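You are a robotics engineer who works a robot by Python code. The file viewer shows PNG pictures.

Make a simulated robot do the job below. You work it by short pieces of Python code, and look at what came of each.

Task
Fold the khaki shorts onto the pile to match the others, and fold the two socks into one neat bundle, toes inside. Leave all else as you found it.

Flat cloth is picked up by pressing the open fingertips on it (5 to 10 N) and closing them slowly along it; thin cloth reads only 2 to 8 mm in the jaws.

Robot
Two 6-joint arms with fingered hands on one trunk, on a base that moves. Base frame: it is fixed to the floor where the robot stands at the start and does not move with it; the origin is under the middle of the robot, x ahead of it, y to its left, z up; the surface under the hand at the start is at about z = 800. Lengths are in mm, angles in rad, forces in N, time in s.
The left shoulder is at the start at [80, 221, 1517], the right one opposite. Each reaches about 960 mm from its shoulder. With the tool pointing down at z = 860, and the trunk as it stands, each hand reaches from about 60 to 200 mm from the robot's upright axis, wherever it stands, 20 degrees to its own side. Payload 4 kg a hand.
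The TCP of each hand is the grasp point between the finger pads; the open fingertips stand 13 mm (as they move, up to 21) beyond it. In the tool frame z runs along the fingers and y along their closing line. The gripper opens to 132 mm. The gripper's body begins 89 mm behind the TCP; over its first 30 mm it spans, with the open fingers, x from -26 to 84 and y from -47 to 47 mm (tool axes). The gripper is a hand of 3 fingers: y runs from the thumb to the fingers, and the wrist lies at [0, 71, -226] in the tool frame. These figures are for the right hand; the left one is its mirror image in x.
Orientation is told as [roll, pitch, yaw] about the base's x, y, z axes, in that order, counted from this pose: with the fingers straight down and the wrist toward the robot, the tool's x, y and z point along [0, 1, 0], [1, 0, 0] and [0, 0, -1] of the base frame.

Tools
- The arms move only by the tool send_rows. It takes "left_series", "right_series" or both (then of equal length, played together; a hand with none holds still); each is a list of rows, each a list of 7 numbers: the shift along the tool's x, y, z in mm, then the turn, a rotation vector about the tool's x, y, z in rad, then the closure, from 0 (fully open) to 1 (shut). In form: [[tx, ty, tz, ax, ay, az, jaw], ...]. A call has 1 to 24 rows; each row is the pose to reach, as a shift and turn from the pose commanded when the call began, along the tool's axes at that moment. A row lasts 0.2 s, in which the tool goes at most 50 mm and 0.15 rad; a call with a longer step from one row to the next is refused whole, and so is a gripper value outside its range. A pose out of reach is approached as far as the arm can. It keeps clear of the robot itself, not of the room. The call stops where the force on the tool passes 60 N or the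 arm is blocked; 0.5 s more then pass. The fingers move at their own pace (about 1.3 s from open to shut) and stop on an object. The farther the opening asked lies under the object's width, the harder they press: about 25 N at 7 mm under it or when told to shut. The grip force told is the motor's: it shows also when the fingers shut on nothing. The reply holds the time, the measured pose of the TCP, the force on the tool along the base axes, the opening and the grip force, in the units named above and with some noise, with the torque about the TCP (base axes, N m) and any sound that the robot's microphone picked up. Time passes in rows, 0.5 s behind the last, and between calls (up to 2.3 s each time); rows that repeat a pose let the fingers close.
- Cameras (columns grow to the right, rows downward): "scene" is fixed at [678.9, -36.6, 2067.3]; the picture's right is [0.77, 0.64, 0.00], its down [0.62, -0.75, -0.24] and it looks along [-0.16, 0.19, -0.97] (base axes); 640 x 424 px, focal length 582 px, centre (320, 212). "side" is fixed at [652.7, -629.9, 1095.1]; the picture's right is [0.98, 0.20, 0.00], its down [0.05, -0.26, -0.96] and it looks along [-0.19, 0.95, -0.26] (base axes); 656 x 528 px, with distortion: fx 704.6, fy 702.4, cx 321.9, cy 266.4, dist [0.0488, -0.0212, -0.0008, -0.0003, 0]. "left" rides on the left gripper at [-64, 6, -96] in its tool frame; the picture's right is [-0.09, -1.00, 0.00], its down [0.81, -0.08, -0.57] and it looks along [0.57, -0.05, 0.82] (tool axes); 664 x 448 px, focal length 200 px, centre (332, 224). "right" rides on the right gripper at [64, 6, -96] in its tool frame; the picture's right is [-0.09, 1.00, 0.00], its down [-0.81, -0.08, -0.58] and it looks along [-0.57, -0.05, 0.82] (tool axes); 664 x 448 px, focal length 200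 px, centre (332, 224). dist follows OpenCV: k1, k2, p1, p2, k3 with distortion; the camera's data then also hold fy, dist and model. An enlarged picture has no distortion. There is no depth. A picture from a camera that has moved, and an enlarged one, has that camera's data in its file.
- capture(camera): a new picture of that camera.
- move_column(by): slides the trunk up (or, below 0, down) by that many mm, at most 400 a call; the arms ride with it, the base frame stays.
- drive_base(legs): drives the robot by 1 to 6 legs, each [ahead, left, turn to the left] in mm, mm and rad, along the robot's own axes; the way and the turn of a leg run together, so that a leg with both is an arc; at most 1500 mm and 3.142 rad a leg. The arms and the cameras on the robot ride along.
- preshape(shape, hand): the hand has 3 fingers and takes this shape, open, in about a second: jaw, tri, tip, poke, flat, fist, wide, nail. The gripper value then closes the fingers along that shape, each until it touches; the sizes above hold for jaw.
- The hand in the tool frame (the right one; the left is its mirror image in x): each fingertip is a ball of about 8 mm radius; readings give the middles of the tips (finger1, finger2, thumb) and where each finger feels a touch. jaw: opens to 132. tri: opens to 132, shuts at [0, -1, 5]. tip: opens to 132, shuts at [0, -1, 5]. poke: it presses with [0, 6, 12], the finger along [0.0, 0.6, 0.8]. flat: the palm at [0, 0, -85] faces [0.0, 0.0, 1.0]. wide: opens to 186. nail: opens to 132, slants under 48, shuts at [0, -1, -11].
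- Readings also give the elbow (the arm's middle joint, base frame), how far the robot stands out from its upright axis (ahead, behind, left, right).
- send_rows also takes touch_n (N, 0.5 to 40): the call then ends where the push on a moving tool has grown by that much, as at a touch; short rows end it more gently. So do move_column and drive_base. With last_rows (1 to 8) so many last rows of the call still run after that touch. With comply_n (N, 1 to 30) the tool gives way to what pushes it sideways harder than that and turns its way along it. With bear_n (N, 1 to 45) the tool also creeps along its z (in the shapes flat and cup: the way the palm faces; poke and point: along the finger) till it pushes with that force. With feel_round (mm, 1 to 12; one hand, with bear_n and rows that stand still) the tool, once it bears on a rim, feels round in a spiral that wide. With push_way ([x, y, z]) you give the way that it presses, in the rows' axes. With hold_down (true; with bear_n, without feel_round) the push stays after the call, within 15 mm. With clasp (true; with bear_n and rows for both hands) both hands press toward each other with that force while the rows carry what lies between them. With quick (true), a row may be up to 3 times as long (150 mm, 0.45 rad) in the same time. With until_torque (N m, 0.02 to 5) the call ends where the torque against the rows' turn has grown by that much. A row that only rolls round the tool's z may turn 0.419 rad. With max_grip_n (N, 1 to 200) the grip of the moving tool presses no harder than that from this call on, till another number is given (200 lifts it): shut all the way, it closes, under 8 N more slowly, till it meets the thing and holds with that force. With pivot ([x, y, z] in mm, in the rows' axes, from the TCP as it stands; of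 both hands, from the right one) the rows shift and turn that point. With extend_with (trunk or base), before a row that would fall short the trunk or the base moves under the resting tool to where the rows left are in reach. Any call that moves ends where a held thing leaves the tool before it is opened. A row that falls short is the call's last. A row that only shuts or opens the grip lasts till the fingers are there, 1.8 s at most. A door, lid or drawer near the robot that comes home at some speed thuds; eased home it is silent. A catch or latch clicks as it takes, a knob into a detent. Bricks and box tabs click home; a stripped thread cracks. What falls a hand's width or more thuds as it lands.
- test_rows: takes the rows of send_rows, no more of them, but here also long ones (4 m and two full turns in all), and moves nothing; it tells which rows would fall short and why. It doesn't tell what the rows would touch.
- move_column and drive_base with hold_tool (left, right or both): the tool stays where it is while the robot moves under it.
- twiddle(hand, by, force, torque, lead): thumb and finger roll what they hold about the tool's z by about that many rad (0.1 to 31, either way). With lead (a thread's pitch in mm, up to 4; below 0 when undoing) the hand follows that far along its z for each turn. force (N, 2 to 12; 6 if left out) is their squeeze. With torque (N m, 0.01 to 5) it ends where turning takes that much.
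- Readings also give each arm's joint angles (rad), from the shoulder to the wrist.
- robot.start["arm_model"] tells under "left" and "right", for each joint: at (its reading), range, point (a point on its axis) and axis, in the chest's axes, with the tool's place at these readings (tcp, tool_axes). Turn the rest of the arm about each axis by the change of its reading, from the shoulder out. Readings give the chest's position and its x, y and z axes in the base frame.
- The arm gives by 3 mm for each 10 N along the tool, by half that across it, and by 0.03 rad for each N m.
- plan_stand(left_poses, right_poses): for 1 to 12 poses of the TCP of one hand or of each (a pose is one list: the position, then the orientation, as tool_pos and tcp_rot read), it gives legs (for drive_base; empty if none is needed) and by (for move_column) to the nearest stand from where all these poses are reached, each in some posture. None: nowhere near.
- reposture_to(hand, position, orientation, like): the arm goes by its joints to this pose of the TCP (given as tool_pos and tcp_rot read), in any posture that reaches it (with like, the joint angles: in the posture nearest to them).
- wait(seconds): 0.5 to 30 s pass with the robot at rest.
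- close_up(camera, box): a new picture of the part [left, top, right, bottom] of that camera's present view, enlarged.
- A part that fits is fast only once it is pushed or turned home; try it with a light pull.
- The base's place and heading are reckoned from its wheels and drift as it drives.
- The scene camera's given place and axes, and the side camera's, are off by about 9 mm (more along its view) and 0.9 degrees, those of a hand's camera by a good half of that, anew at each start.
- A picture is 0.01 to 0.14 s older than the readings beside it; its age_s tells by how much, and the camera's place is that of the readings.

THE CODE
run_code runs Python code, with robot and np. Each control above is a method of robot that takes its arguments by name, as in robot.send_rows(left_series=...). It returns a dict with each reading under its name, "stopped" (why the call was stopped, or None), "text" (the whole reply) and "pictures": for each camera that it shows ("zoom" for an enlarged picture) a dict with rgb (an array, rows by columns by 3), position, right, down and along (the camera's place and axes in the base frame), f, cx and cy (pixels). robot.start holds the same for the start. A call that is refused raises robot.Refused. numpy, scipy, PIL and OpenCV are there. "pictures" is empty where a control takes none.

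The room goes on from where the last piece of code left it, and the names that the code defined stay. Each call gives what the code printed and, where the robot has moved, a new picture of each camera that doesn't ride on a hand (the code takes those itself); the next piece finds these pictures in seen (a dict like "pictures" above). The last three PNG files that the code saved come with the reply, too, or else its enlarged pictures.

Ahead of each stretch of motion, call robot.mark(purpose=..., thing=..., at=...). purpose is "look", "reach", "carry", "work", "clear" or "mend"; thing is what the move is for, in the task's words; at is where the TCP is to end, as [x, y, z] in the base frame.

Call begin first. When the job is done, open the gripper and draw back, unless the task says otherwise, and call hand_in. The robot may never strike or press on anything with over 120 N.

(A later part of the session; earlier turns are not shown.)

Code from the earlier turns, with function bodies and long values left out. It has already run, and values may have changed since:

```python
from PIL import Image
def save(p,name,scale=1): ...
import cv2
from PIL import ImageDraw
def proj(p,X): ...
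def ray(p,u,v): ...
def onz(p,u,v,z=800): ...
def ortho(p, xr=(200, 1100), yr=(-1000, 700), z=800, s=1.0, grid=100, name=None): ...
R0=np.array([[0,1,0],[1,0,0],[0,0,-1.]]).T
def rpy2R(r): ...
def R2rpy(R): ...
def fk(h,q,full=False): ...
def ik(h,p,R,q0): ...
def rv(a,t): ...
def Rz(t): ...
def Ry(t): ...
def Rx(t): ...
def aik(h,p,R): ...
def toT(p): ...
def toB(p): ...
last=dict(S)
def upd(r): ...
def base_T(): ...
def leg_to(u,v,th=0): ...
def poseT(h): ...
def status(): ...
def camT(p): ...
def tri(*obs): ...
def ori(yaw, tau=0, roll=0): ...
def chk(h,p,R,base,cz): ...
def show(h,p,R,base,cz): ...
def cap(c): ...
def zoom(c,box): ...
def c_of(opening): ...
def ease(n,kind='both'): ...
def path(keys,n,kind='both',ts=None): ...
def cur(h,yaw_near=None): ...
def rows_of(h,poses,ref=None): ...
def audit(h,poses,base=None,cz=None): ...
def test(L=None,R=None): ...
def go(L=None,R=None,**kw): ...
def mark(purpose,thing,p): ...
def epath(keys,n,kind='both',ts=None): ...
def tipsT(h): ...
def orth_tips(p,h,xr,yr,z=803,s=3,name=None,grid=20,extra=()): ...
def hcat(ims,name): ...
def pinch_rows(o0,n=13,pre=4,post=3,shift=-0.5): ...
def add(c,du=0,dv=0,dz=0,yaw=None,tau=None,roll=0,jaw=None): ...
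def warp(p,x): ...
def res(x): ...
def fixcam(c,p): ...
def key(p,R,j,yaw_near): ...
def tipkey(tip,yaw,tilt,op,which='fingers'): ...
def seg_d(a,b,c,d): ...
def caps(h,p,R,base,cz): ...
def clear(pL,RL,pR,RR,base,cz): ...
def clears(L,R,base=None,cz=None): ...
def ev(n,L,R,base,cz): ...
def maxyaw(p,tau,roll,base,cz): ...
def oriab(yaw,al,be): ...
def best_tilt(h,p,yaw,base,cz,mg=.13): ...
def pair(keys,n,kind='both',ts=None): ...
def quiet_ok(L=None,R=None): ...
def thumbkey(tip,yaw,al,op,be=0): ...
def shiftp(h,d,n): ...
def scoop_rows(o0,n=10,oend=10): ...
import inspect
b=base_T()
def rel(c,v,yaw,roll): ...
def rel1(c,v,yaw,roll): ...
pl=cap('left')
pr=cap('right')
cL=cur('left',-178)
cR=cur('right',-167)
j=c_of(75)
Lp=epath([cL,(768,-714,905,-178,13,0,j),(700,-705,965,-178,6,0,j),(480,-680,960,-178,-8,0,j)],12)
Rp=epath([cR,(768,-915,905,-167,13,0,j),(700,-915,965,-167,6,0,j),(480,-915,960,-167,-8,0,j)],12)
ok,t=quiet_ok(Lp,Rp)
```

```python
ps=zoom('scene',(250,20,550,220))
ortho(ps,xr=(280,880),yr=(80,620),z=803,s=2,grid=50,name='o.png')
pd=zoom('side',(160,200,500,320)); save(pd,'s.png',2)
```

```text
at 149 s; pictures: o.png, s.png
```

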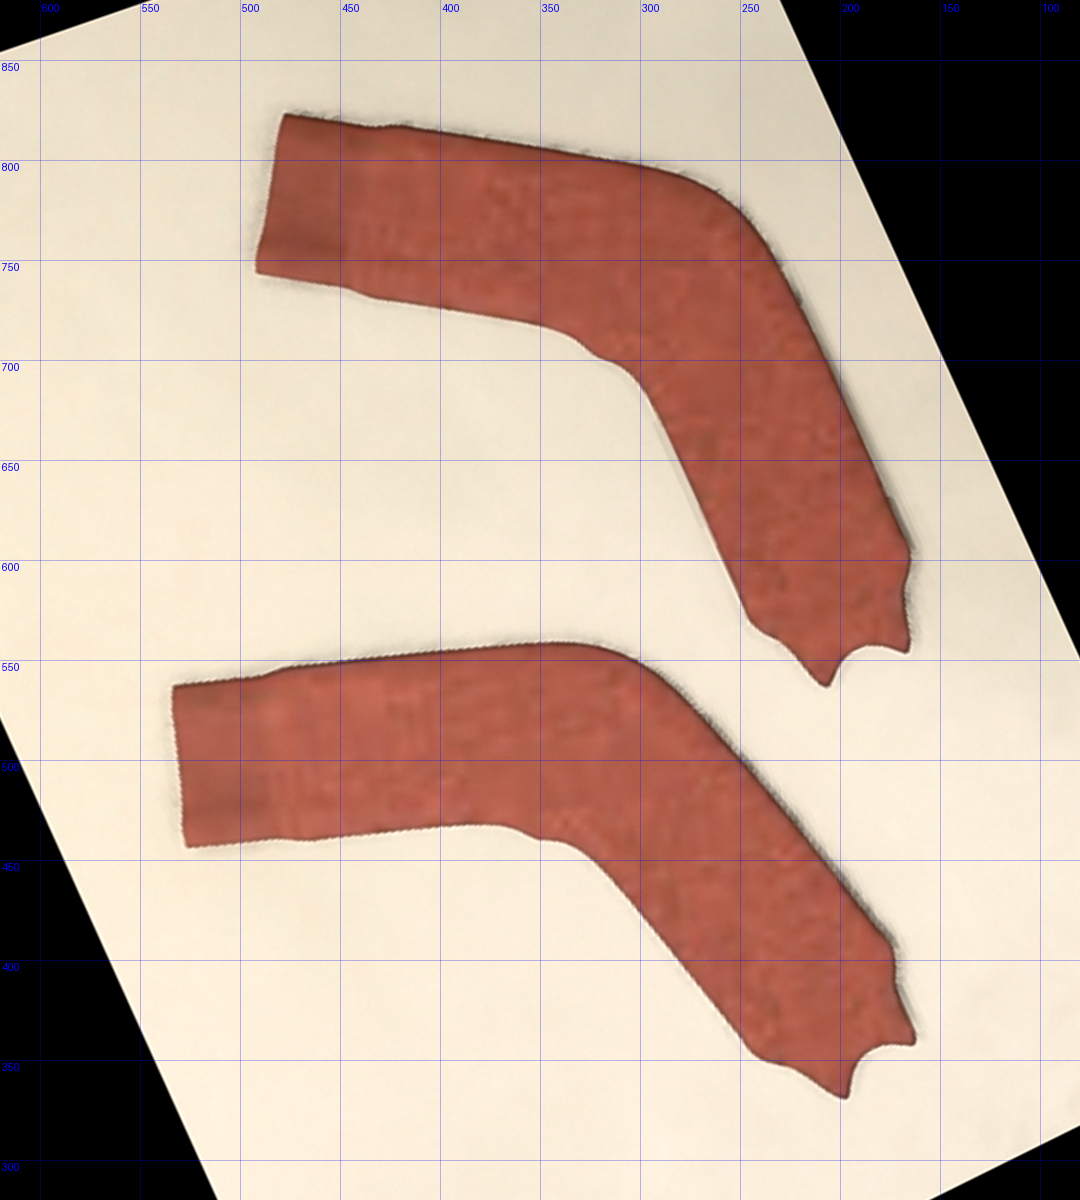

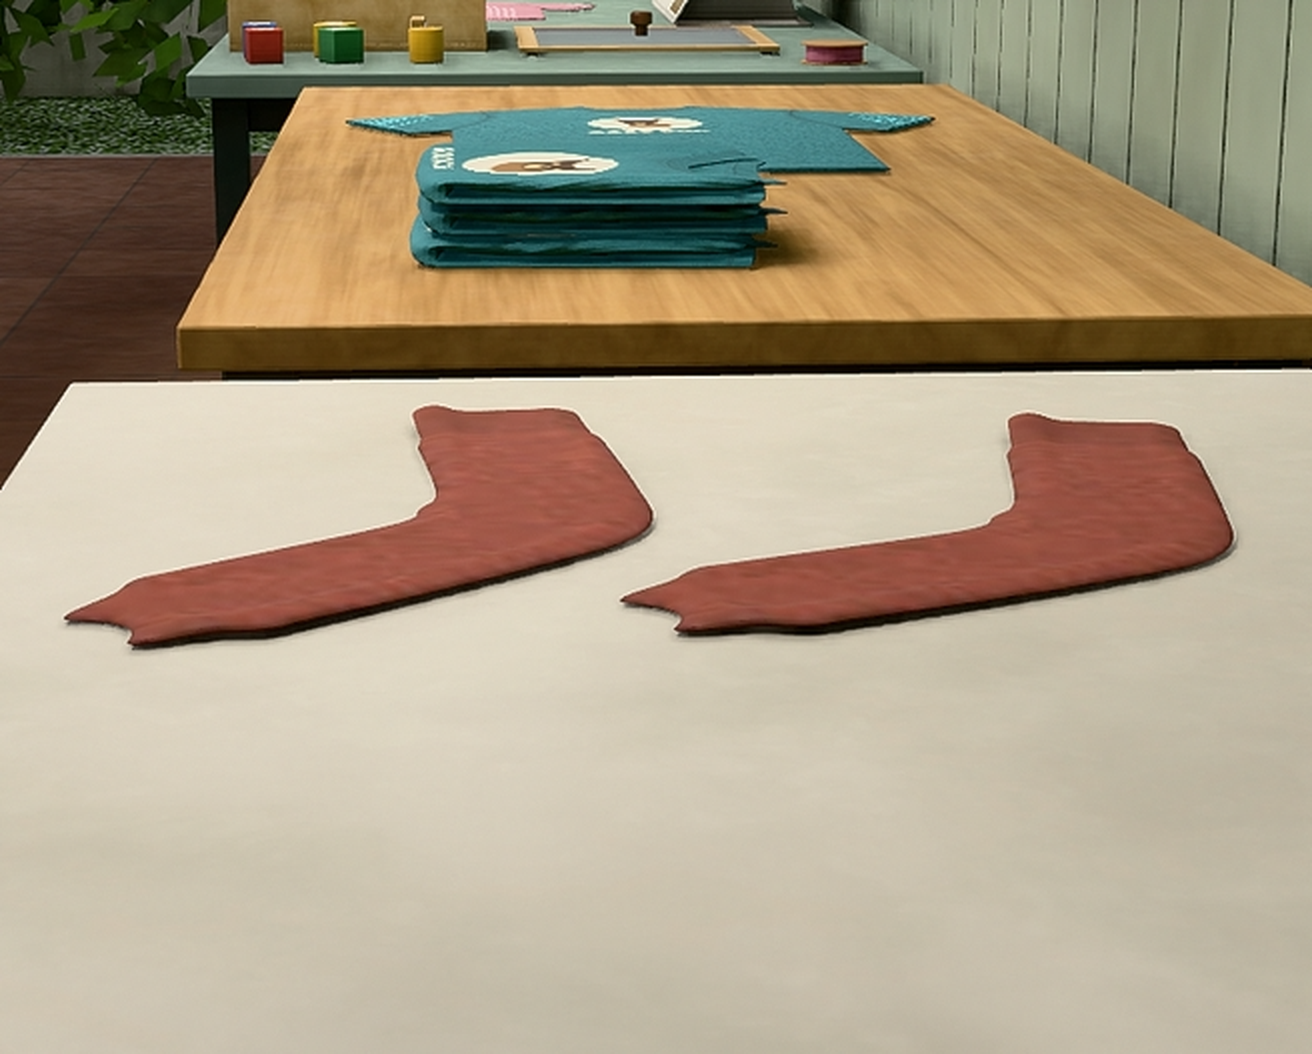

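```python
print({k:v for k,v in last.items() if k not in('text',)})
Lp=epath([cL,(768,-714,905,-178,13,0,j),(700,-690,960,-172,6,0,j),(470,-620,935,-150,-5,0,j)],12)
Rp=epath([cR,(768,-915,905,-167,13,0,j),(700,-912,960,-165,10,0,j),(560,-900,975,-155,10,0,j)],12)
ok,t=quiet_ok(Lp,Rp); print(t); print(clears(Lp,Rp))
```

```text
-0.9701]), 'f': 582.5, 'cx': 320.0, 'cy': 212.0, 'age_s': 0.036, 'rgb': array([[[ 27,  21,   9],
        [ 27,  20,   8],
        [ 30,  23,  10],
        ...,
        [229, 174, 105],
        [224, 169, 100],
        [215, 160,  90]],

       [[ 26,  21,   8],
        [ 27,  21,   8],
        [ 30,  23,  10],
        ...,
        [227, 171, 102],
        [221, 165,  95],
        [218, 161,  91]],

       [[ 26,  22,   8],
        [ 28,  22,   9],
        [ 29,  23,  10],
        ...,
        [226, 170, 100],
        [220, 164,  94],
        [225, 168,  99]],

       ...,

       [[125,  89,  72],
        [126,  90,  74],
        [127,  91,  75],
        ...,
        [153, 161, 139],
        [153, 161, 138],
        [153, 161, 138]],

       [[126,  91,  74],
        [125,  90,  73],
        [127,  91,  75],
        ...,
        [153, 162, 139],
        [152, 161, 138],
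        [152, 161, 138]],

       [[128,  93,  75],
        [127,  92,  74],
        [127,  91,  74],
        ...,
        [154, 163, 139],
        [152, 161, 137],
        [152, 159, 137]]], shape=(424, 640, 3), dtype=uint8)}, 'right': {'position': array([ 616.7,   57.1, 1058.5]), 'right': array([ 9.958e-01, -9.120e-02, -5.000e-04]), 'down': array([-0.0743, -0.8152,  0.5745]), 'along': array([-0.0528, -0.5721, -0.8185]), 'f': 199.6, 'cx': 332.0, 'cy': 224.0, 'age_s': 0.018, 'rgb': array([[[233, 223, 206],
        [233, 222, 205],
        [234, 223, 205],
        ...,
        [162, 155, 140],
        [161, 154, 139],
        [163, 156, 141]],

       [[233, 224, 206],
        [234, 224, 206],
        [235, 224, 206],
        ...,
        [163, 156, 141],
        [162, 156, 141],
        [163, 156, 142]],

       [[233, 224, 206],
        [234, 224, 206],
        [234, 224, 206],
        ...,
        [163, 156, 141],
        [163, 156, 141],
        [163, 156, 142]],

       ...,

       [[ 49,  58,  28],
        [ 40,  53,  16],
        [ 32,  49,   6],
        ...,
        [147, 156, 132],
        [149, 158, 133],
        [150, 159, 134]],

       [[ 51,  57,  32],
        [ 35,  46,  12],
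        [ 35,  50,   6],
        ...,
        [148, 157, 133],
        [148, 157, 133],
        [148, 158, 133]],

       [[ 21,  27,   4],
        [ 32,  43,   9],
        [ 36,  51,   7],
        ...,
        [148, 158, 134],
        [147, 157, 133],
        [147, 157, 134]]], shape=(448, 664, 3), dtype=uint8)}, 'left': {'position': array([ 687.4,  158.1, 1073.3]), 'right': array([-0.8747, -0.0931, -0.4754]), 'down': array([-0.3412,  0.815 ,  0.4682]), 'along': array([ 0.3439,  0.5719, -0.7447]), 'f': 199.6, 'cx': 332.0, 'cy': 224.0, 'age_s': 0.022, 'rgb': array([[[187, 196, 169],
        [186, 195, 169],
        [186, 197, 170],
        ...,
        [169, 149, 109],
        [169, 150, 109],
        [167, 148, 107]],

       [[188, 196, 170],
        [187, 197, 170],
        [187, 197, 170],
        ...,
        [168, 148, 107],
        [166, 147, 106],
        [165, 147, 105]],

       [[186, 195, 168],
        [189, 198, 171],
        [189, 198, 171],
        ...,
        [165, 145, 105],
        [164, 145, 105],
        [164, 146, 105]],

       ...,

       [[153, 162, 137],
        [151, 160, 135],
        [158, 166, 142],
        ...,
        [254, 242, 218],
        [255, 243, 219],
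        [254, 242, 218]],

       [[152, 161, 136],
        [157, 165, 141],
        [179, 185, 164],
        ...,
        [255, 244, 220],
        [254, 242, 218],
        [255, 243, 219]],

       [[154, 162, 136],
        [165, 172, 149],
        [ 61,  66,  48],
        ...,
        [255, 242, 219],
        [255, 243, 220],
        [254, 242, 217]]], shape=(448, 664, 3), dtype=uint8)}, 'side': {'position': array([ 652.7, -629.9, 1095.1]), 'right': array([0.98  , 0.1991, 0.    ]), 'down': array([ 0.0523, -0.2576, -0.9648]), 'along': array([-0.1921,  0.9455, -0.2628]), 'f': 704.6, 'cx': 321.9, 'cy': 266.4, 'fy': 702.4, 'dist': array([ 0.0488, -0.0212, -0.0008, -0.0003,  0.    ]), 'model': 'radial', 'age_s': 0.034, 'rgb': array([[[188, 184, 186],
        [189, 185, 187],
        [187, 183, 185],
        ...,
        [142, 151, 129],
        [144, 151, 130],
        [145, 153, 131]],

       [[187, 183, 185],
        [189, 184, 187],
        [187, 183, 185],
        ...,
        [143, 152, 130],
        [144, 153, 131],
        [144, 152, 131]],

       [[187, 182, 185],
        [188, 184, 187],
        [187, 183, 186],
        ...,
        [142, 152, 129],
        [144, 154, 132],
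        [145, 154, 133]],

       ...,

       [[235, 227, 206],
        [234, 227, 205],
        [234, 228, 206],
        ...,
        [178, 160, 118],
        [177, 160, 117],
        [178, 160, 117]],

       [[235, 229, 206],
        [236, 229, 207],
        [235, 228, 206],
        ...,
        [174, 157, 114],
        [176, 159, 116],
        [174, 157, 113]],

       [[235, 230, 206],
        [235, 229, 206],
        [236, 228, 207],
        ...,
        [174, 156, 114],
        [173, 156, 113],
        [173, 156, 113]]], shape=(528, 656, 3), dtype=uint8)}}, 'arm_model': {'left': {'at': [-0.00017, 0.63966, 0.0, 0.98943, -0.00035, -1.82474, -0.00122], 'range': [[-1.8675, 1.8675], [-1.15192, 2.16421], [0.0, 0.0], [0.03491, 2.56563], [-2.86234, 2.86234], [-2.00713, 2.00713], [-3.00197, 3.00197]], 'point': [[74.0, 219.8, 104.2], [74.4, 219.9, 0.6], [141.9, 219.9, -89.5], [329.7, 220.0, -276.7], [441.3, 220.0, -307.8], [673.4, 220.0, -293.4], [660.1, 220.1, -362.1]], 'axis': [[-0.0037, -0.0006, 1.0], [-0.0001, -1.0, -0.0006], [0.0, 0.0, 0.0], [-0.0001, -1.0, -0.0006], [-0.9981, 0.0001, -0.062], [-0.0001, -1.0, -0.001], [0.1907, -0.001, 0.9817]], 'slides': [False, False, False, False, False, False, False], 'tcp': [721.0, 220.1, -525.0], 'tool_axes': [[0.0013, 1.0, 0.0008], [0.8746, -0.0015, 0.4849], [0.4849, 0.0001, -0.8746]]}, 'right': {'at': [-0.34139, 0.84509, 0.0, 0.5236, 0.24086, -2.02388, 0.37333], 'range': [[-1.8675, 1.8675], [-1.15192, 2.16421], [0.0, 0.0], [0.03491, 2.56563], [-2.86234, 2.86234], [-2.00713, 2.00713], [-3.00197, 3.00197]], 'point': [[74.0, -221.8, 103.9], [74.4, -221.8, 0.3], [154.0, -193.6, -74.1], [363.3, -119.3, -219.1], [457.3, -85.9, -277.8], [672.2, -9.6, -323.7], [627.5, -9.6, -377.6]], 'axis': [[0.0037, 0.0006, -1.0], [0.3348, -0.9423, 0.0007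], [0.0, 0.0, 0.0], [0.3348, -0.9423, 0.0007], [0.9239, 0.3281, -0.197], [0.2809, -0.931, -0.2332], [-0.6381, 0.0004, -0.77]], 'slides': [False, False, False, False, False, False, False], 'tcp': [602.9, -9.5, -549.7], 'tool_axes': [[-0.0001, 1.0, 0.0006], [1.0, 0.0001, 0.0061], [0.0061, 0.0006, -1.0]]}}, "left joints allow a turn about the tool's z of": [0.349, -0.524], "right joints allow a turn about the tool's z of": [0.175, -1.745], 'stopped in row 12 (left hand)': "the force on the tool changed by as much as was asked; the commanded pose now lies on the row's line, as far along as the tool got", 'left_mean force': [2.93, -2.02, 3.8], 'right_mean force': [1.22, 2.64, 3.56], 'stopped in row 10 (left hand)': "the force on the tool changed by as much as was asked; the commanded pose now lies on the row's line, as far along as the tool got", 'right hand out of reach, approached as far as the arm can': "row 1 (row 1: the arm would meet the robot's body; short by 42.0 mm and 0.0 rad)", 'stopped in row 10 (right hand)': "the force on the tool changed by as much as was asked; the commanded pose now lies on the row's line, as far along as the tool got", 'stopped in row 6 (left hand)': "the force on the tool changed by as much as was asked; the commanded pose now lies on the row's line, as far along as the tool got"}
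every row is in reach
left fingertips at the last pose, as now bent (base frame): [[578.0, -499.0, 926.0], [595.0, -516.0, 926.0], [650.0, -443.0, 934.0]]
right fingertips at the last pose, as now bent (base frame): [[749.0, -758.0, 976.0], [734.0, -740.0, 978.0], [810.0, -690.0, 964.0]]
clear [62, 68, 75, 85, 97, 101, 104, 106, 108, 108, 107, 107]
None
at 149 s; pictures: scene, side
```

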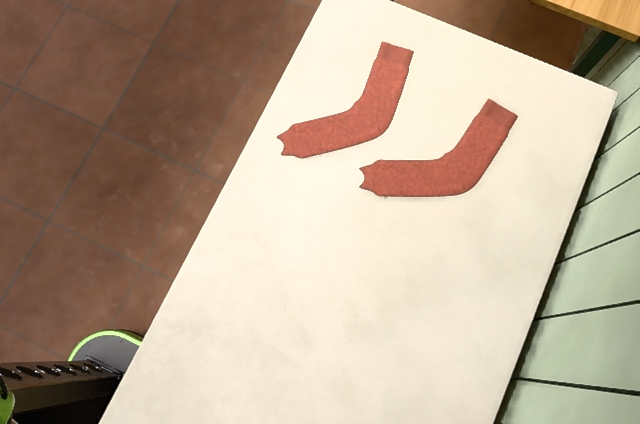

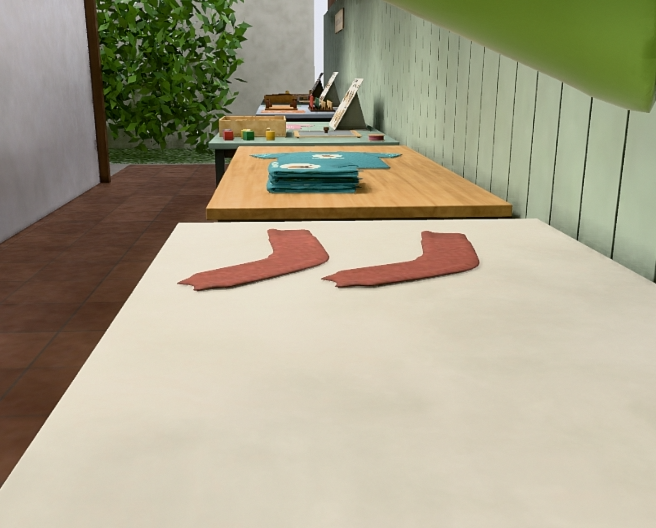

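```python
mark('clear','khaki shorts',[470,-620,935])
r=go(Lp,Rp)
print([ (k,v) for k,v in r.items() if 'stand' in k or 'out' in k])
pl=cap('left');pr=cap('right')
zl=zoom('left',(300,60,664,420)); 
save(pl,'l.png',1.5);save(pr,'r.png',1.5)
hcat([ortho(pl,(420,820),(-1020,-600),z=840,s=1.8,grid=50),ortho(pr,(420,820),(-1020,-600),z=840,s=1.8,grid=50)],'o.png')
```

```text
t 152.8 stopped None base [ 1.55976e+02 -6.27394e+02  4.00000e-03] chest z 1433.7
left [ 470.4 -622.6  934.8] rpy [   2.4    4.1 -149.7] F [0.6, -0.2, 0.2] open 75.0 grip 0.0 q [-1.021, -0.204, 0.0, 2.171, -0.798, -1.806, -1.836]
right [ 559.2 -898.1  975.7] rpy [  -4.3   -8.5 -154.5] F [0.7, -0.2, 0.0] open 74.9 grip 0.1 q [0.258, -0.108, 0.0, 2.248, 0.396, -1.724, 2.615]
[("left joints allow a turn about the tool's z of", [1.047, -0.175]), ("right joints allow a turn about the tool's z of", [0.349, -0.524]), ('stands out', [482.0, 290.0, 335.0, 357.0])]
at 153 s; pictures: scene, side, l.png, r.png, o.png
```

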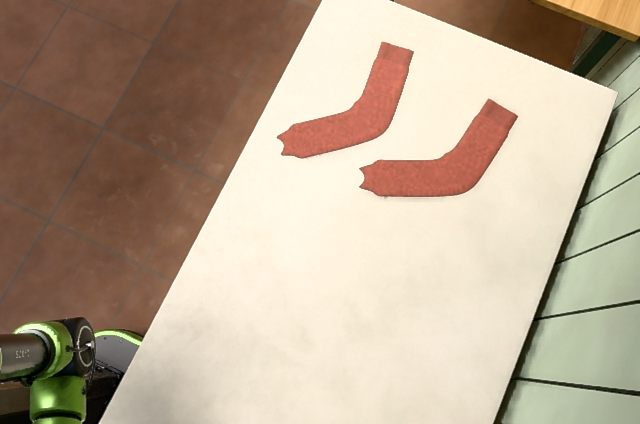

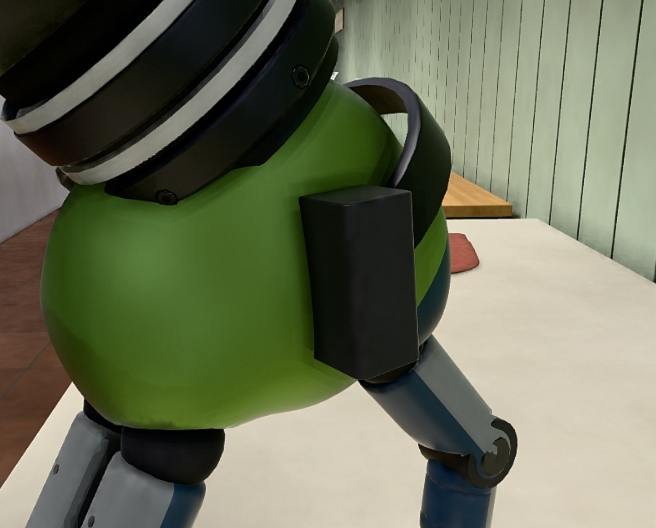

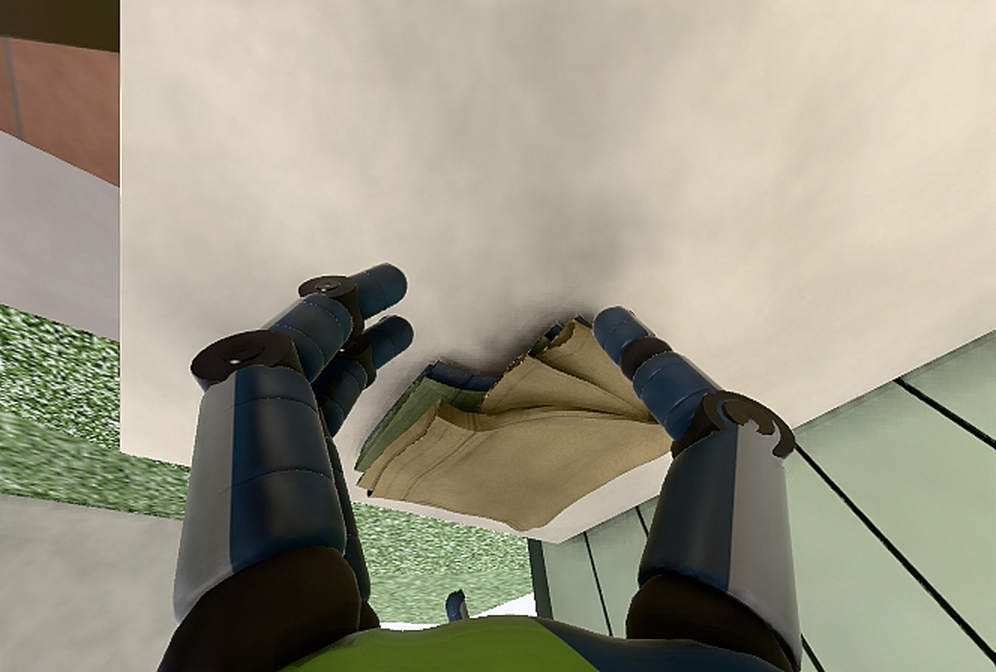

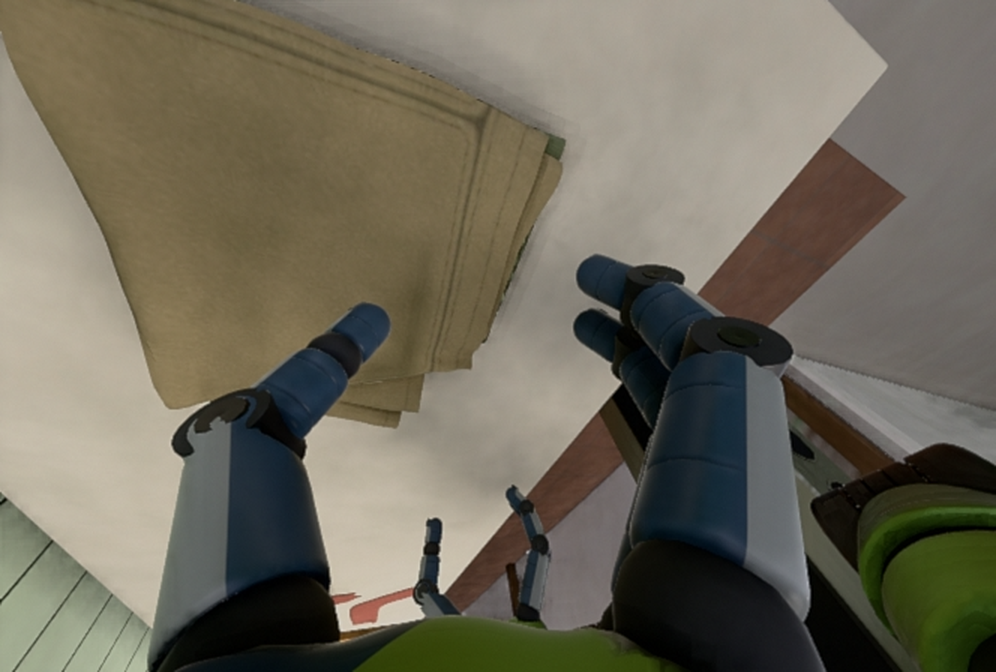

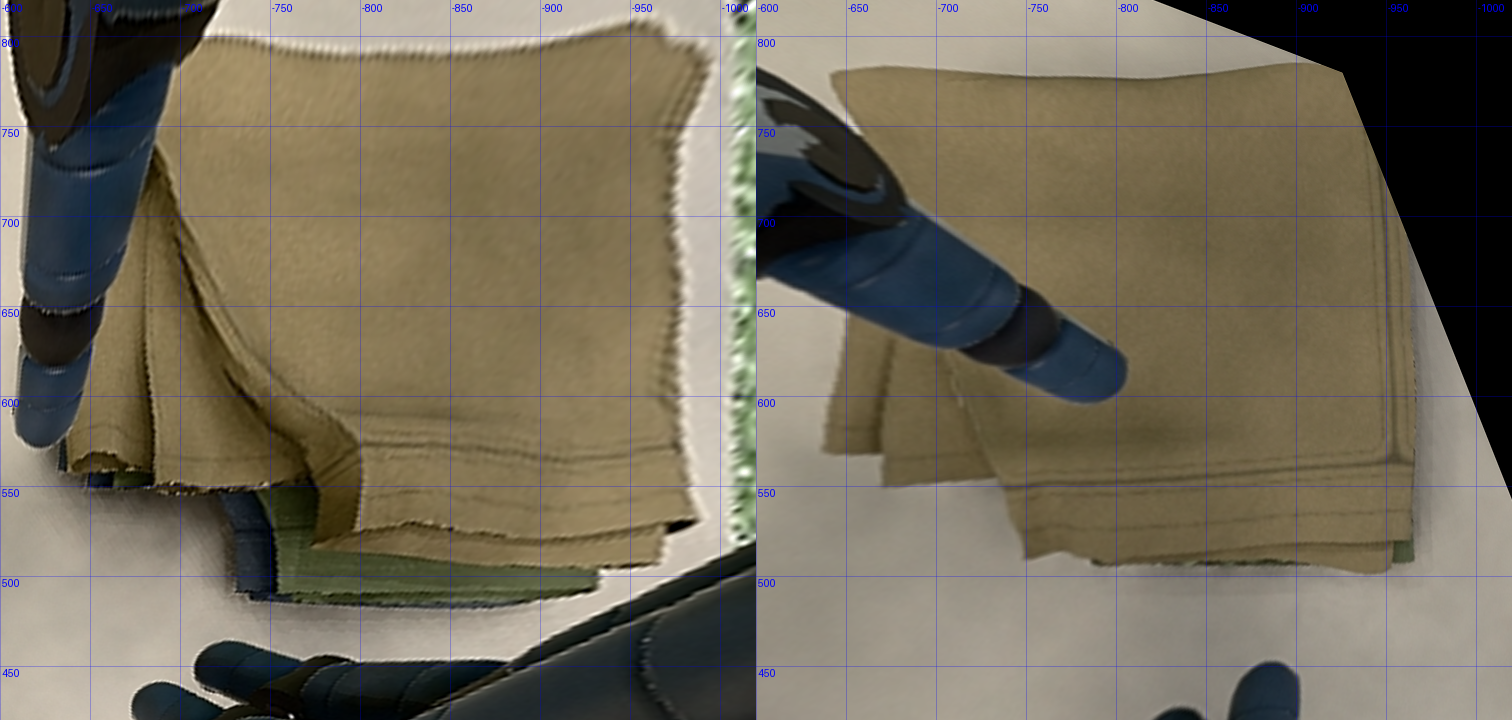

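```python
zl=zoom('left',(225,190,465,365)); zr=zoom('right',(80,40,400,300))
save(zl,'l.png',2);save(zr,'r.png',1.5)
```

```text
at 153 s; pictures: l.png, r.png
```

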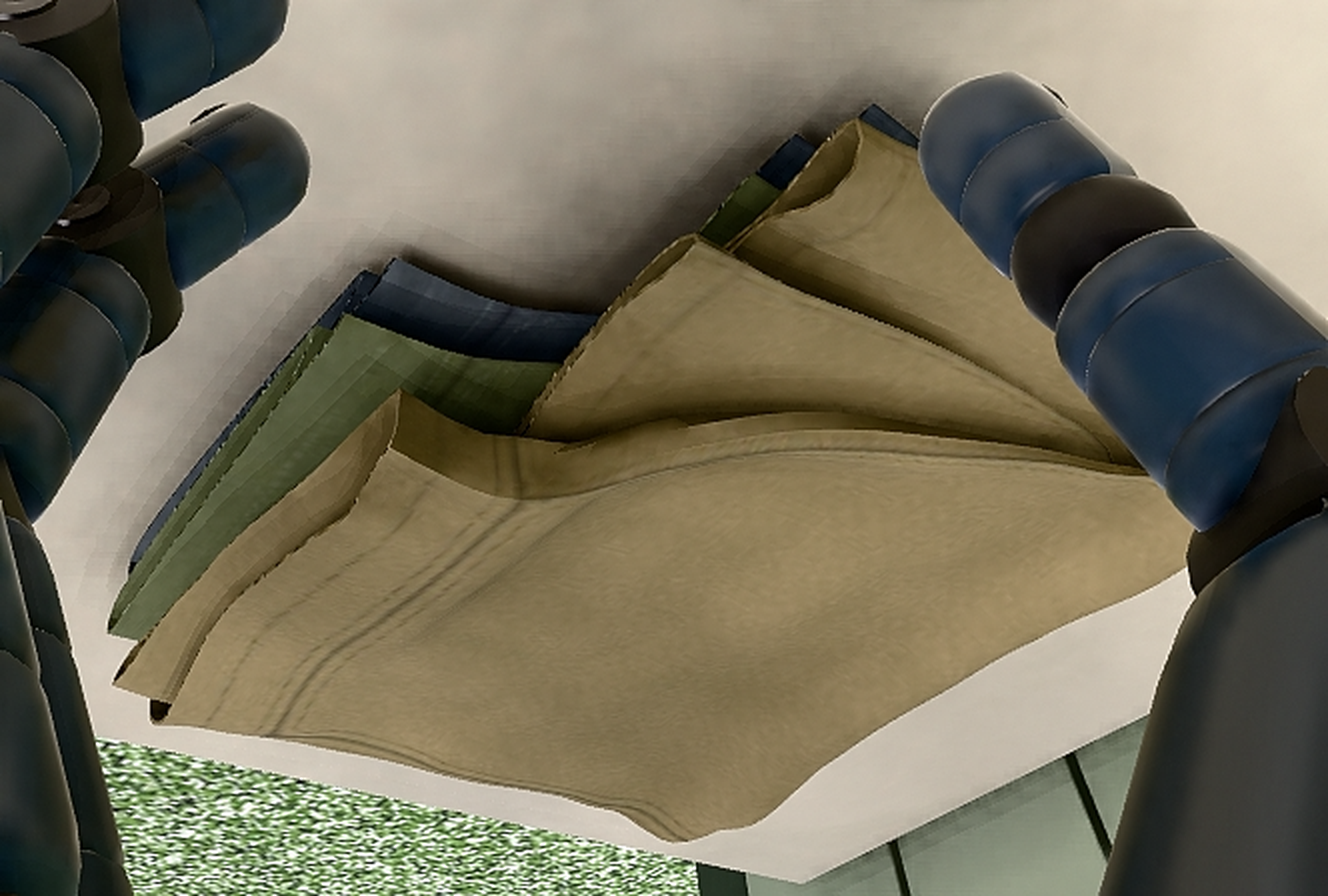

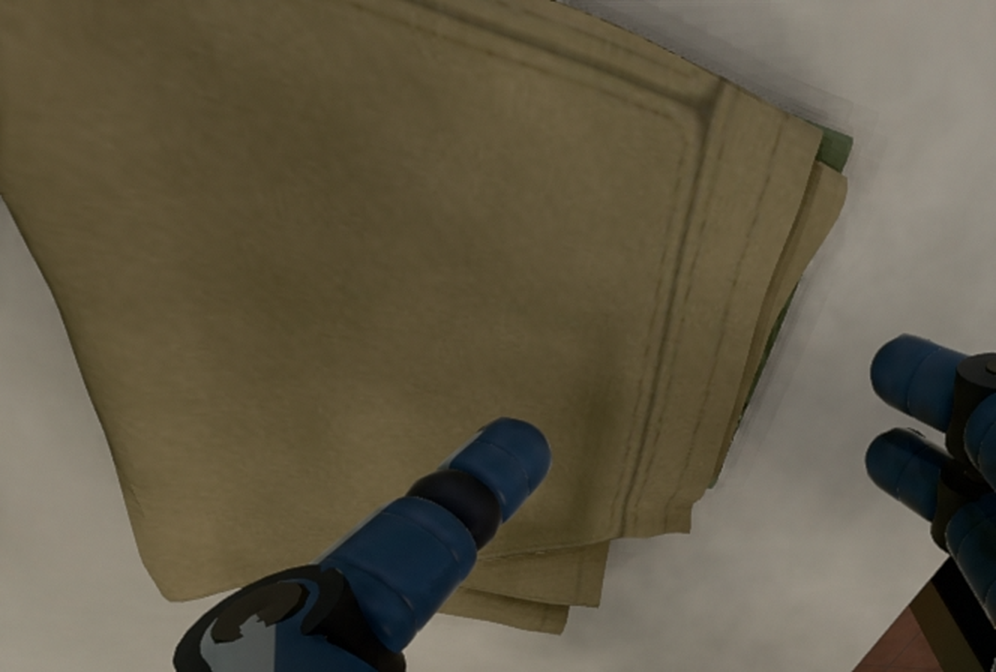

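```python
ps=cap('scene')
hcat([ortho(ps,(-250,450),(-950,-250),z=zz,s=1,grid=100) for zz in (150,300)],'o.png')
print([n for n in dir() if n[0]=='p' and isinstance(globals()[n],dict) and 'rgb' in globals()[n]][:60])
print(robot.start['stands out'] if 'stands out' in robot.start else '')
save(zoom('scene',(0,290,200,424)),'s.png',1.5)
```

```text
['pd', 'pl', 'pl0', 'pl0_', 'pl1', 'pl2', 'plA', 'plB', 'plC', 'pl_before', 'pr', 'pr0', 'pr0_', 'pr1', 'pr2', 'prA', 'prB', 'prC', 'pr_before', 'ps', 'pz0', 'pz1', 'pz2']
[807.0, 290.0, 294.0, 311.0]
at 153 s; pictures: o.png, s.png
```

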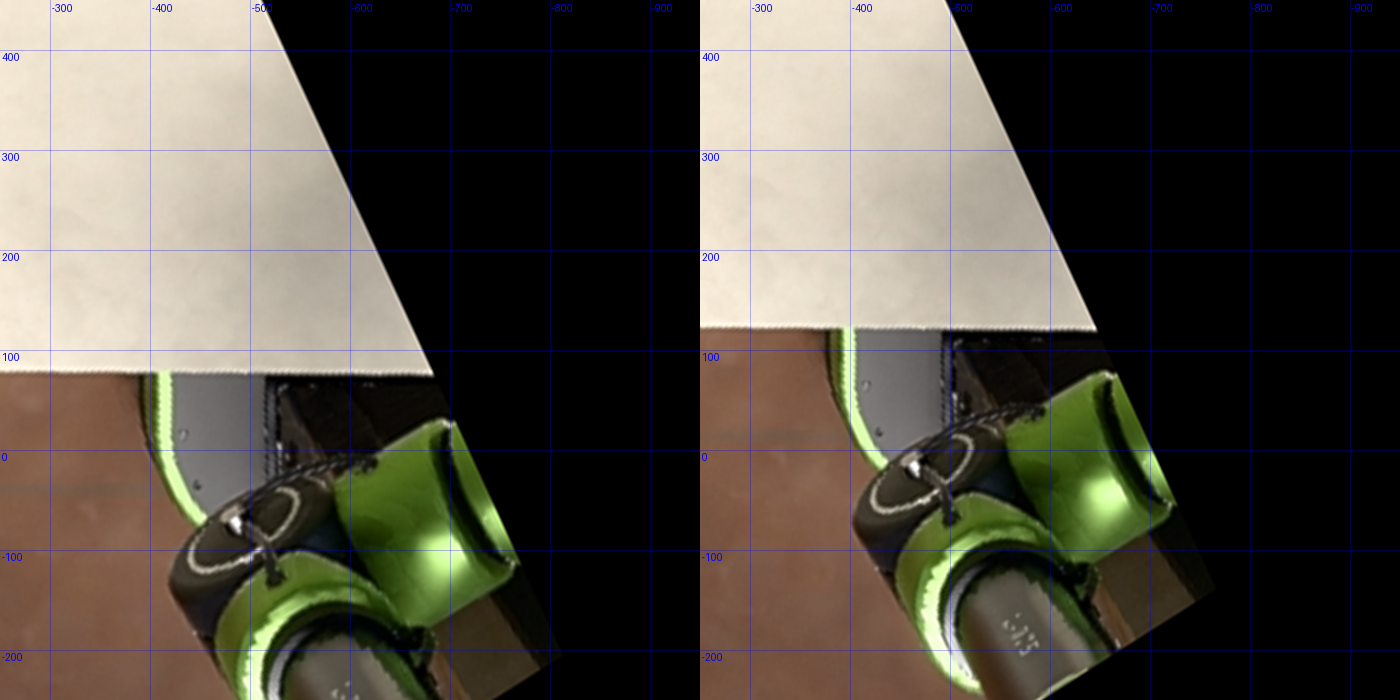

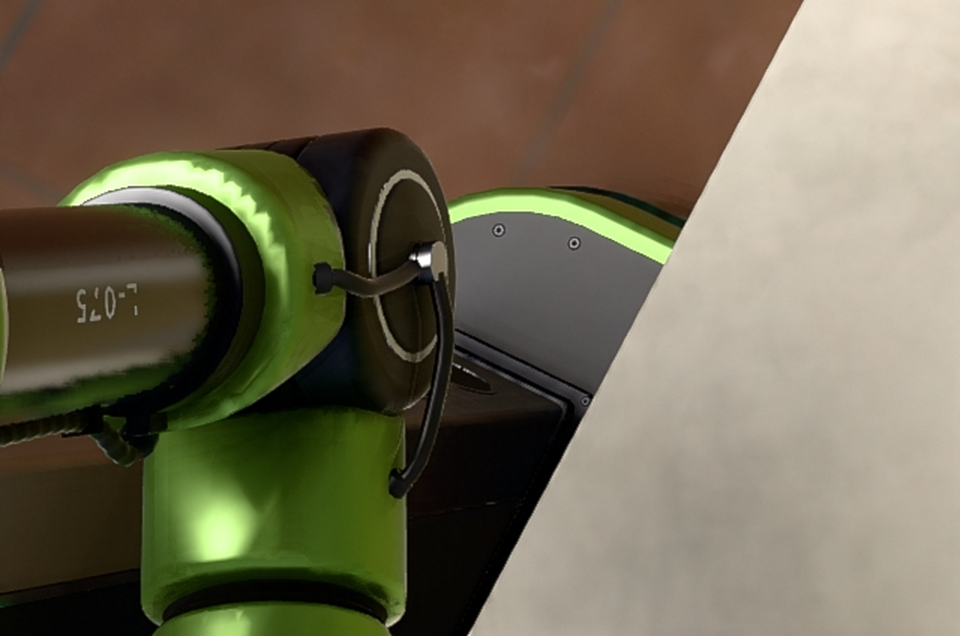

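```python
ps=zoom('scene',(250,20,550,220))
I=np.array(ortho(ps,xr=(280,880),yr=(80,620),z=803,s=2,grid=0)).astype(int)
m=((I[...,0]-I[...,1])>45).astype('uint8')
cs,_=cv2.findContours(m,cv2.RETR_EXTERNAL,cv2.CHAIN_APPROX_NONE)
cs=sorted([c for c in cs if cv2.contourArea(c)>5000],key=lambda c:-c[:,0,1].mean())
SA,SB=[np.c_[880-c[:,0,1]/2,620-c[:,0,0]/2] for c in cs]
from scipy.spatial import cKDTree
from scipy.optimize import least_squares
def T2(P,x): 
    c,s=np.cos(x[0]),np.sin(x[0]); return (P-[783.5,485])@np.array([[c,s],[-s,c]])+x[1:]
tr=cKDTree(SA); sol=least_squares(lambda x:tr.query(T2(SB,x))[0],[np.radians(14.7),497,530]); BA=sol.x
print(np.degrees(BA[0]),BA[1:],np.abs(sol.fun).mean())
def tiltR(yaw,t): return Rz(np.radians(yaw))@R0@Rx(np.radians(t))
for t in (40,-40): print(t, np.round(tiltR(-140,t)[:,2],2), np.round(tiltR(-140,t)@[0,71,-226]))
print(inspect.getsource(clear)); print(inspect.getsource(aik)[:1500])
```

```text
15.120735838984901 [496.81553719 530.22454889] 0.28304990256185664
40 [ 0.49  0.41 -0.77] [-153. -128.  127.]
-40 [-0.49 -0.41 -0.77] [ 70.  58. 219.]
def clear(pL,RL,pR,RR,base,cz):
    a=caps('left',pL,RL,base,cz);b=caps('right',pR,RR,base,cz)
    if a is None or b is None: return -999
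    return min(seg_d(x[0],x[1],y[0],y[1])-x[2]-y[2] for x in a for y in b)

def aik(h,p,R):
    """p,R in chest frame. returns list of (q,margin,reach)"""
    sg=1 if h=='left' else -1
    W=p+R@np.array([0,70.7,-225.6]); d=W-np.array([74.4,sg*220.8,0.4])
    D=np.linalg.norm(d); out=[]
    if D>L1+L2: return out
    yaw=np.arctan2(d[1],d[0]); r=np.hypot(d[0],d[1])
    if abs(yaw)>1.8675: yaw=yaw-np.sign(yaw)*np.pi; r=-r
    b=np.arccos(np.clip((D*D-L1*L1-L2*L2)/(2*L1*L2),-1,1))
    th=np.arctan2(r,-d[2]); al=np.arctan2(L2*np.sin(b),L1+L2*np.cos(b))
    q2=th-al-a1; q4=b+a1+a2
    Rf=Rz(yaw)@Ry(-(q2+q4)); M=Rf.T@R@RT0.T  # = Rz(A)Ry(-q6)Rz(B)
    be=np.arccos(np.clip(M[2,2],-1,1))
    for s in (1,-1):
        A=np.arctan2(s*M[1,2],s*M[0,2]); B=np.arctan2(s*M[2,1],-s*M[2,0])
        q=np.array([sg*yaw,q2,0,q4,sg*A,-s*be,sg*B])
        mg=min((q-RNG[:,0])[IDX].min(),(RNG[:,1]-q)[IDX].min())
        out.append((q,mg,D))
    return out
at 153 s; pictures: 271_zoom.png
```

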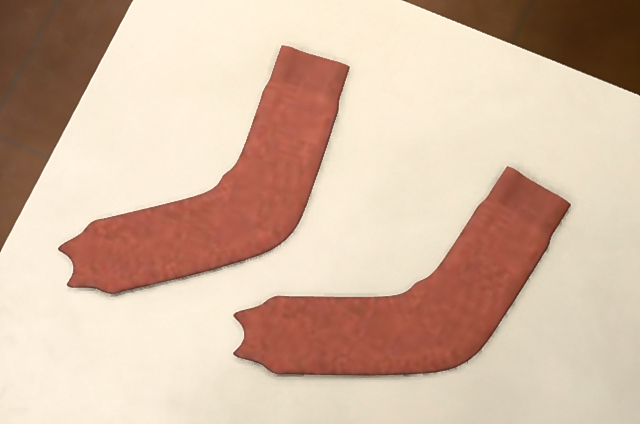

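```python
from matplotlib.path import Path as MP
```

```text
Traceback (most recent call last):
  File "code86", line 1, in <module>
    from matplotlib.path import Path as MP
ModuleNotFoundError: No module named 'matplotlib'
at 153 s; pictures: none, as the robot has not moved
```

```python
polyA=SA[::3].astype('float32')
gx,gy=np.meshgrid(np.arange(320,570,3.),np.arange(150,545,3.)); G=np.c_[gx.ravel(),gy.ravel()]
G=G[np.array([cv2.pointPolygonTest(polyA,(float(a),float(b_)),False)>=0 for a,b_ in G])]
G=np.r_[G,SA[::6]]
toe0=np.array([345.,180]); cuff0=np.array([497.,530]); ef=np.array([np.cos(np.radians(39.5)),np.sin(np.radians(39.5))]); el=np.array([np.cos(np.radians(-84.6)),np.sin(np.radians(-84.6))])
istoe=(G-toe0)@ef<50
def foldpts(Pn,c,n,r):
    d=(c-Pn)@n; o=np.where(d<=0,-d,np.where(d<np.pi*r,-(r+5)*np.sin(np.clip(d/r,0,np.pi)),d-np.pi*r))
    return Pn+(d+o)[:,None]*n, d
def bundle(x,r1=9,r2=15):
    s1,an1,s2,an2=x; n1=np.array([np.cos(np.radians(an1)),np.sin(np.radians(an1))]); n2=np.array([np.cos(np.radians(an2)),np.sin(np.radians(an2))])
    c1=toe0+s1*ef; c2=cuff0+s2*el
    Q1,d1=foldpts(G,c1,n1,r1); Q2,d2=foldpts(G,c2,n2,r2)
    Q=np.where((d1>0)[:,None],Q1,Q2); return Q,d1,d2,c1,n1,c2,n2
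def score(x,det=False):
    Q,d1,d2,c1,n1,c2,n2=bundle(x)
    rect=cv2.minAreaRect(Q.astype('float32')); hull=cv2.convexHull(Q.astype('float32'))
    flap=cv2.convexHull(Q[d2>0].astype('float32')); T=Q[istoe]
    cov=min(cv2.pointPolygonTest(flap,(float(a),float(b_)),True) for a,b_ in T[::3])
    sup=min(cv2.pointPolygonTest(polyA,(float(a),float(b_)),True) for a,b_ in T[::3])
    gap=((T-c2)@n2).min()
    if det: return np.round(rect[1]),round(cv2.contourArea(hull)),round(cov),round(sup),round(gap)
    return rect[1][0]*rect[1][1]/100+0.5*max(rect[1])+5*max(0,8-cov)+3*max(0,3-sup)+5*max(0,3-gap)
from scipy.optimize import minimize
best=None
for x0 in ([140,55,150,-100],[150,60,150,-105],[130,58,160,-98],[160,55,140,-100]):
    o=minimize(score,x0,method='Nelder-Mead',options=dict(maxfev=300,initial_simplex=np.array(x0)+np.r_[np.zeros((1,4)),np.diag([10,4,10,4])]))
    print(np.round(o.x,1),round(o.fun,1),score(o.x,True))
    if best is None or o.fun<best.fun: best=o
def drawb(x):
    Q,d1,d2,c1,n1,c2,n2=bundle(x); I=Image.new('RGB',(800,600),'white'); D=ImageDraw.Draw(I)
    f=lambda p:((545-p[1])*2,(600-p[0])*2)
    D.polygon([f(p) for p in SA],outline='gray')
    for msk,col in (((d1<=0)&(d2<=0),'pink'),(d1>0,'blue'),(istoe,'black'),(d2>0,'red')):
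        for p in Q[msk]: a,b_=f(p); D.ellipse([a-1.2,b_-1.2,a+1.2,b_+1.2],fill=col)
    print('toe ->',foldpts(toe0[None],c1,n1,9)[0],'cuff ->',foldpts(cuff0[None],c2,n2,15)[0],'c1',c1,'c2',c2)
    return I
drawb(best.x).save('b.png')
```

```text
[136.8  42.8 167.5 -94.2] 305.9 (array([176., 114.]), 16148, 6, 1, 3)
[ 101.8   39.3  212.1 -107.4] 345.8 (array([204., 102.]), 17641, 2, 1, 26)
[134.3  41.7 173.5 -95.2] 300.5 (array([174., 115.]), 16337, 6, 2, 3)
[139.5  43.3 162.3 -93.1] 311.3 (array([179., 114.]), 16160, 4, 3, 3)
toe -> [[524.25382364 339.79537178]] cuff -> [[470.45811721 237.2811169 ]] c1 [448.6344217  265.42962463] c2 [513.32511045 357.29837076]
at 153 s; pictures: b.png
```

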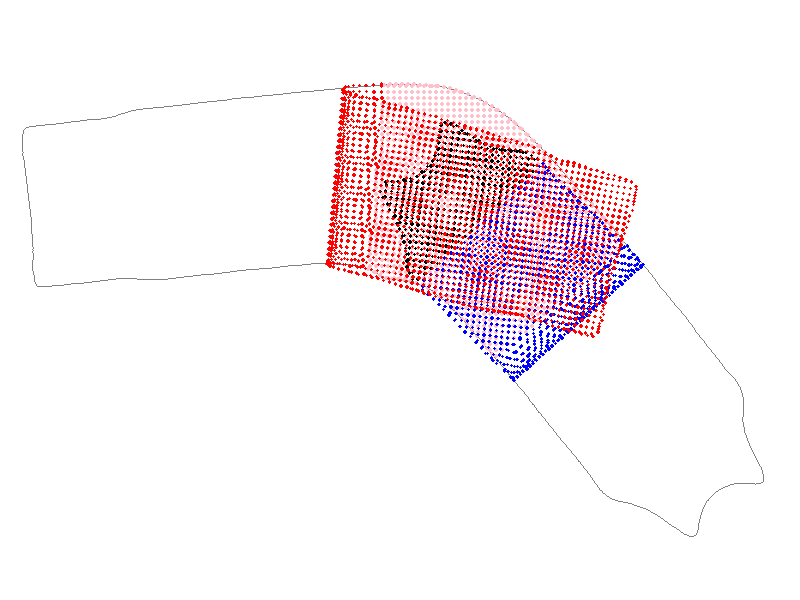

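```python
ims=[]
for x in ([135,53,168,-99],[135,49,170,-97],[140,50,168,-97],[132,47,172,-97]):
    print(x,score(x,True)); ims.append(drawb(x).crop((280,50,700,450)))
hcat(ims,'b.png')
```

```text
[135, 53, 168, -99] (array([167., 123.]), 16426, -14, -28, -4)
toe -> [[485.98452416 367.09278272]] cuff -> [[453.4611515  255.10652935]] c1 [449.16931876 265.87055974] c2 [512.81019664 362.74558995]
[135, 49, 170, -97] (array([170., 114.]), 16131, -9, -18, -5)
toe -> [[501.15699296 359.63807127]] cuff -> [[462.27397835 247.17924964]] c1 [449.16931876 265.87055974] c2 [512.99841326 360.75446602]
[140, 50, 168, -97] (array([166., 115.]), 15822, -7, -17, -12)
toe -> [[503.7923486  369.24135192]] cuff -> [[462.75008399 251.05681889]] c1 [453.02744167 269.05095084] c2 [512.81019664 362.74558995]
[132, 47, 172, -97] (array([173., 113.]), 16300, -7, -14, 0)
toe -> [[504.22418582 350.74703475]] cuff -> [[461.79787272 243.3016804 ]] c1 [446.85444501 263.96232508] c2 [513.18662989 358.76334209]
at 153 s; pictures: b.png
```

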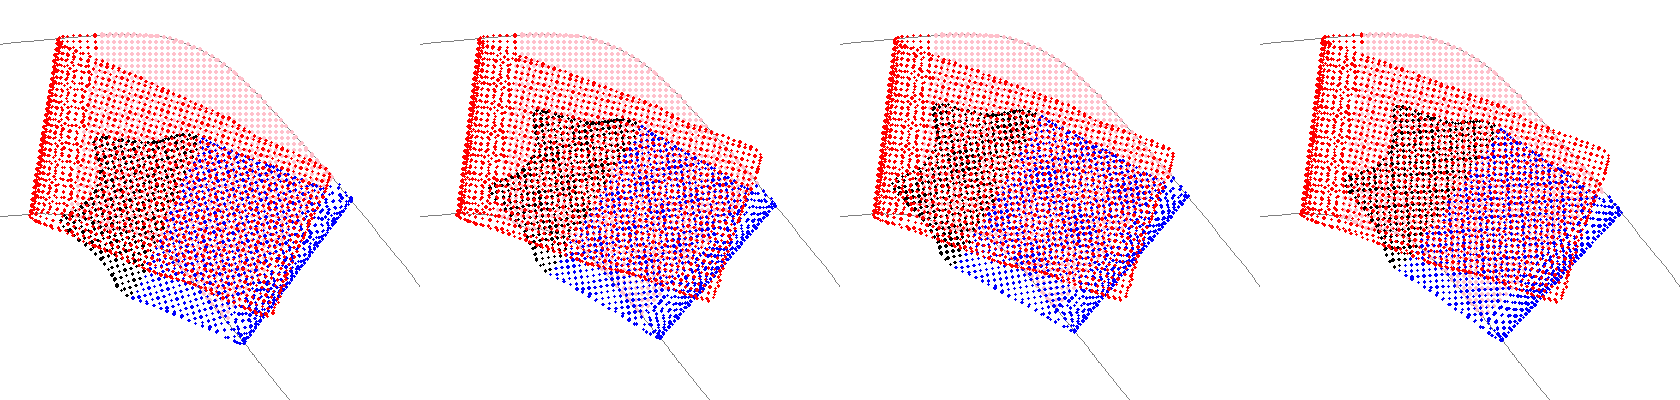

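```python
def kk(p,yaw,t=0,j=0.6): return key(np.array(p,float),tiltR(yaw,t),j,yaw)
# pinch points on A, and the same on B
def AtoB(p):
    c,s=np.cos(-BA[0]),np.sin(-BA[0]); return (np.array(p[:2])-BA[1:])@np.array([[c,s],[-s,c]])+[783.5,485]
cuffA=cuff0+40*el; toeA=toe0+55*ef; cuffB=AtoB(cuffA); toeB=AtoB(toeA)
print(cuffA,toeA,cuffB,toeB)
yLB=-84.6-15.1; yRB=-140.5-15.1
poses={'pickB':(kk([*cuffB,816],yLB),kk([*toeB,816],yRB)),
 'upB':(kk([*cuffB-[20,0],965],yLB),kk([*toeB-[20,0],965],yRB)),
 'upA':(kk([*cuffA+[90,-35],950],-84.6),kk([*toeA+[90,-35],950],-140.5)),
 'putA':(kk([*cuffA,822],-84.6),kk([*toeA,822],-140.5)),
 'toe0':(kk([520,600,950],-84.6),kk([*toe0+20*ef,816],-140.5)),
 'toe1':(kk([520,600,950],-84.6),kk([440,260,935],-138,-25)),
 'toe2':(kk([520,600,950],-84.6),kk([510,335,850],-136,-55)),
 'cuff0':(kk([*cuff0+18*el,816],-84.6),kk([420,20,980],-140)),
 'cuff1':(kk([505,385,965],-94,25),kk([420,20,980],-140)),
 'cuff2':(kk([468,262,865],-104,55),kk([420,-40,980],-140))}
res=[]
for th in (0,-12,-25):
  for bu in (40,80,120,160):
    for bv in (200,240,280,320):
      if bv-300*np.sin(np.radians(-th))*0.5>250: continue
      for cz in (1350,1400,1450):
        B_=(bu,bv,np.radians(th)); mm=9; Dm=0; 
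        for n,(L,R) in poses.items():
            for h,k in (('left',L),('right',R)):
                o=chk(h,k[:3],ori(*k[3:6]),B_,cz)
                if o is None: mm=-9;break
                mm=min(mm,o[1]); Dm=max(Dm,o[2])
        res.append((round(mm,2),round(Dm),th,bu,bv,cz))
res.sort(reverse=True); print(res[:25])
```

```text
[500.76433253 490.17752142] [387.43935209 214.98430212] [776.86565781 445.30941047] [595.67895636 209.20511495]
[(np.float64(-0.3), 717, 0, 80, 200, 1350), (np.float64(-0.33), 716, 0, 80, 240, 1400), (np.float64(-0.34), 692, 0, 80, 240, 1350), (np.float64(-0.36), 719, 0, 120, 240, 1450), (np.float64(-0.37), 716, 0, 120, 200, 1400), (np.float64(-0.37), 692, 0, 120, 200, 1350), (np.float64(-0.41), 692, 0, 120, 240, 1400), (np.float64(-0.41), 667, 0, 120, 240, 1350), (np.float64(-0.44), 709, -12, 80, 280, 1350), (np.float64(-0.44), 697, 0, 160, 240, 1450), (np.float64(-0.45), 694, 0, 160, 200, 1400), (np.float64(-0.45), 669, 0, 160, 200, 1350), (np.float64(-0.48), 704, -12, 120, 240, 1350), (np.float64(-0.49), 668, 0, 160, 240, 1400), (np.float64(-0.49), 642, 0, 160, 240, 1350), (np.float64(-0.51), 705, -12, 120, 280, 1400), (np.float64(-0.52), 707, -12, 160, 280, 1450), (np.float64(-0.52), 681, -12, 120, 280, 1350), (np.float64(-0.53), 704, -12, 160, 200, 1350), (np.float64(-0.57), 703, -12, 160, 240, 1400), (np.float64(-0.57), 678, -12, 160, 240, 1350), (np.float64(-0.58), 718, -25, 120, 280, 1350), (np.float64(-0.59), 679, -12, 160, 280, 1400), (np.float64(-0.6), 654, -12, 160, 280, 1350), (np.float64(-0.64), 713, -25, 160, 240, 1350)]
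at 153 s; pictures: none, as the robot has not moved
```

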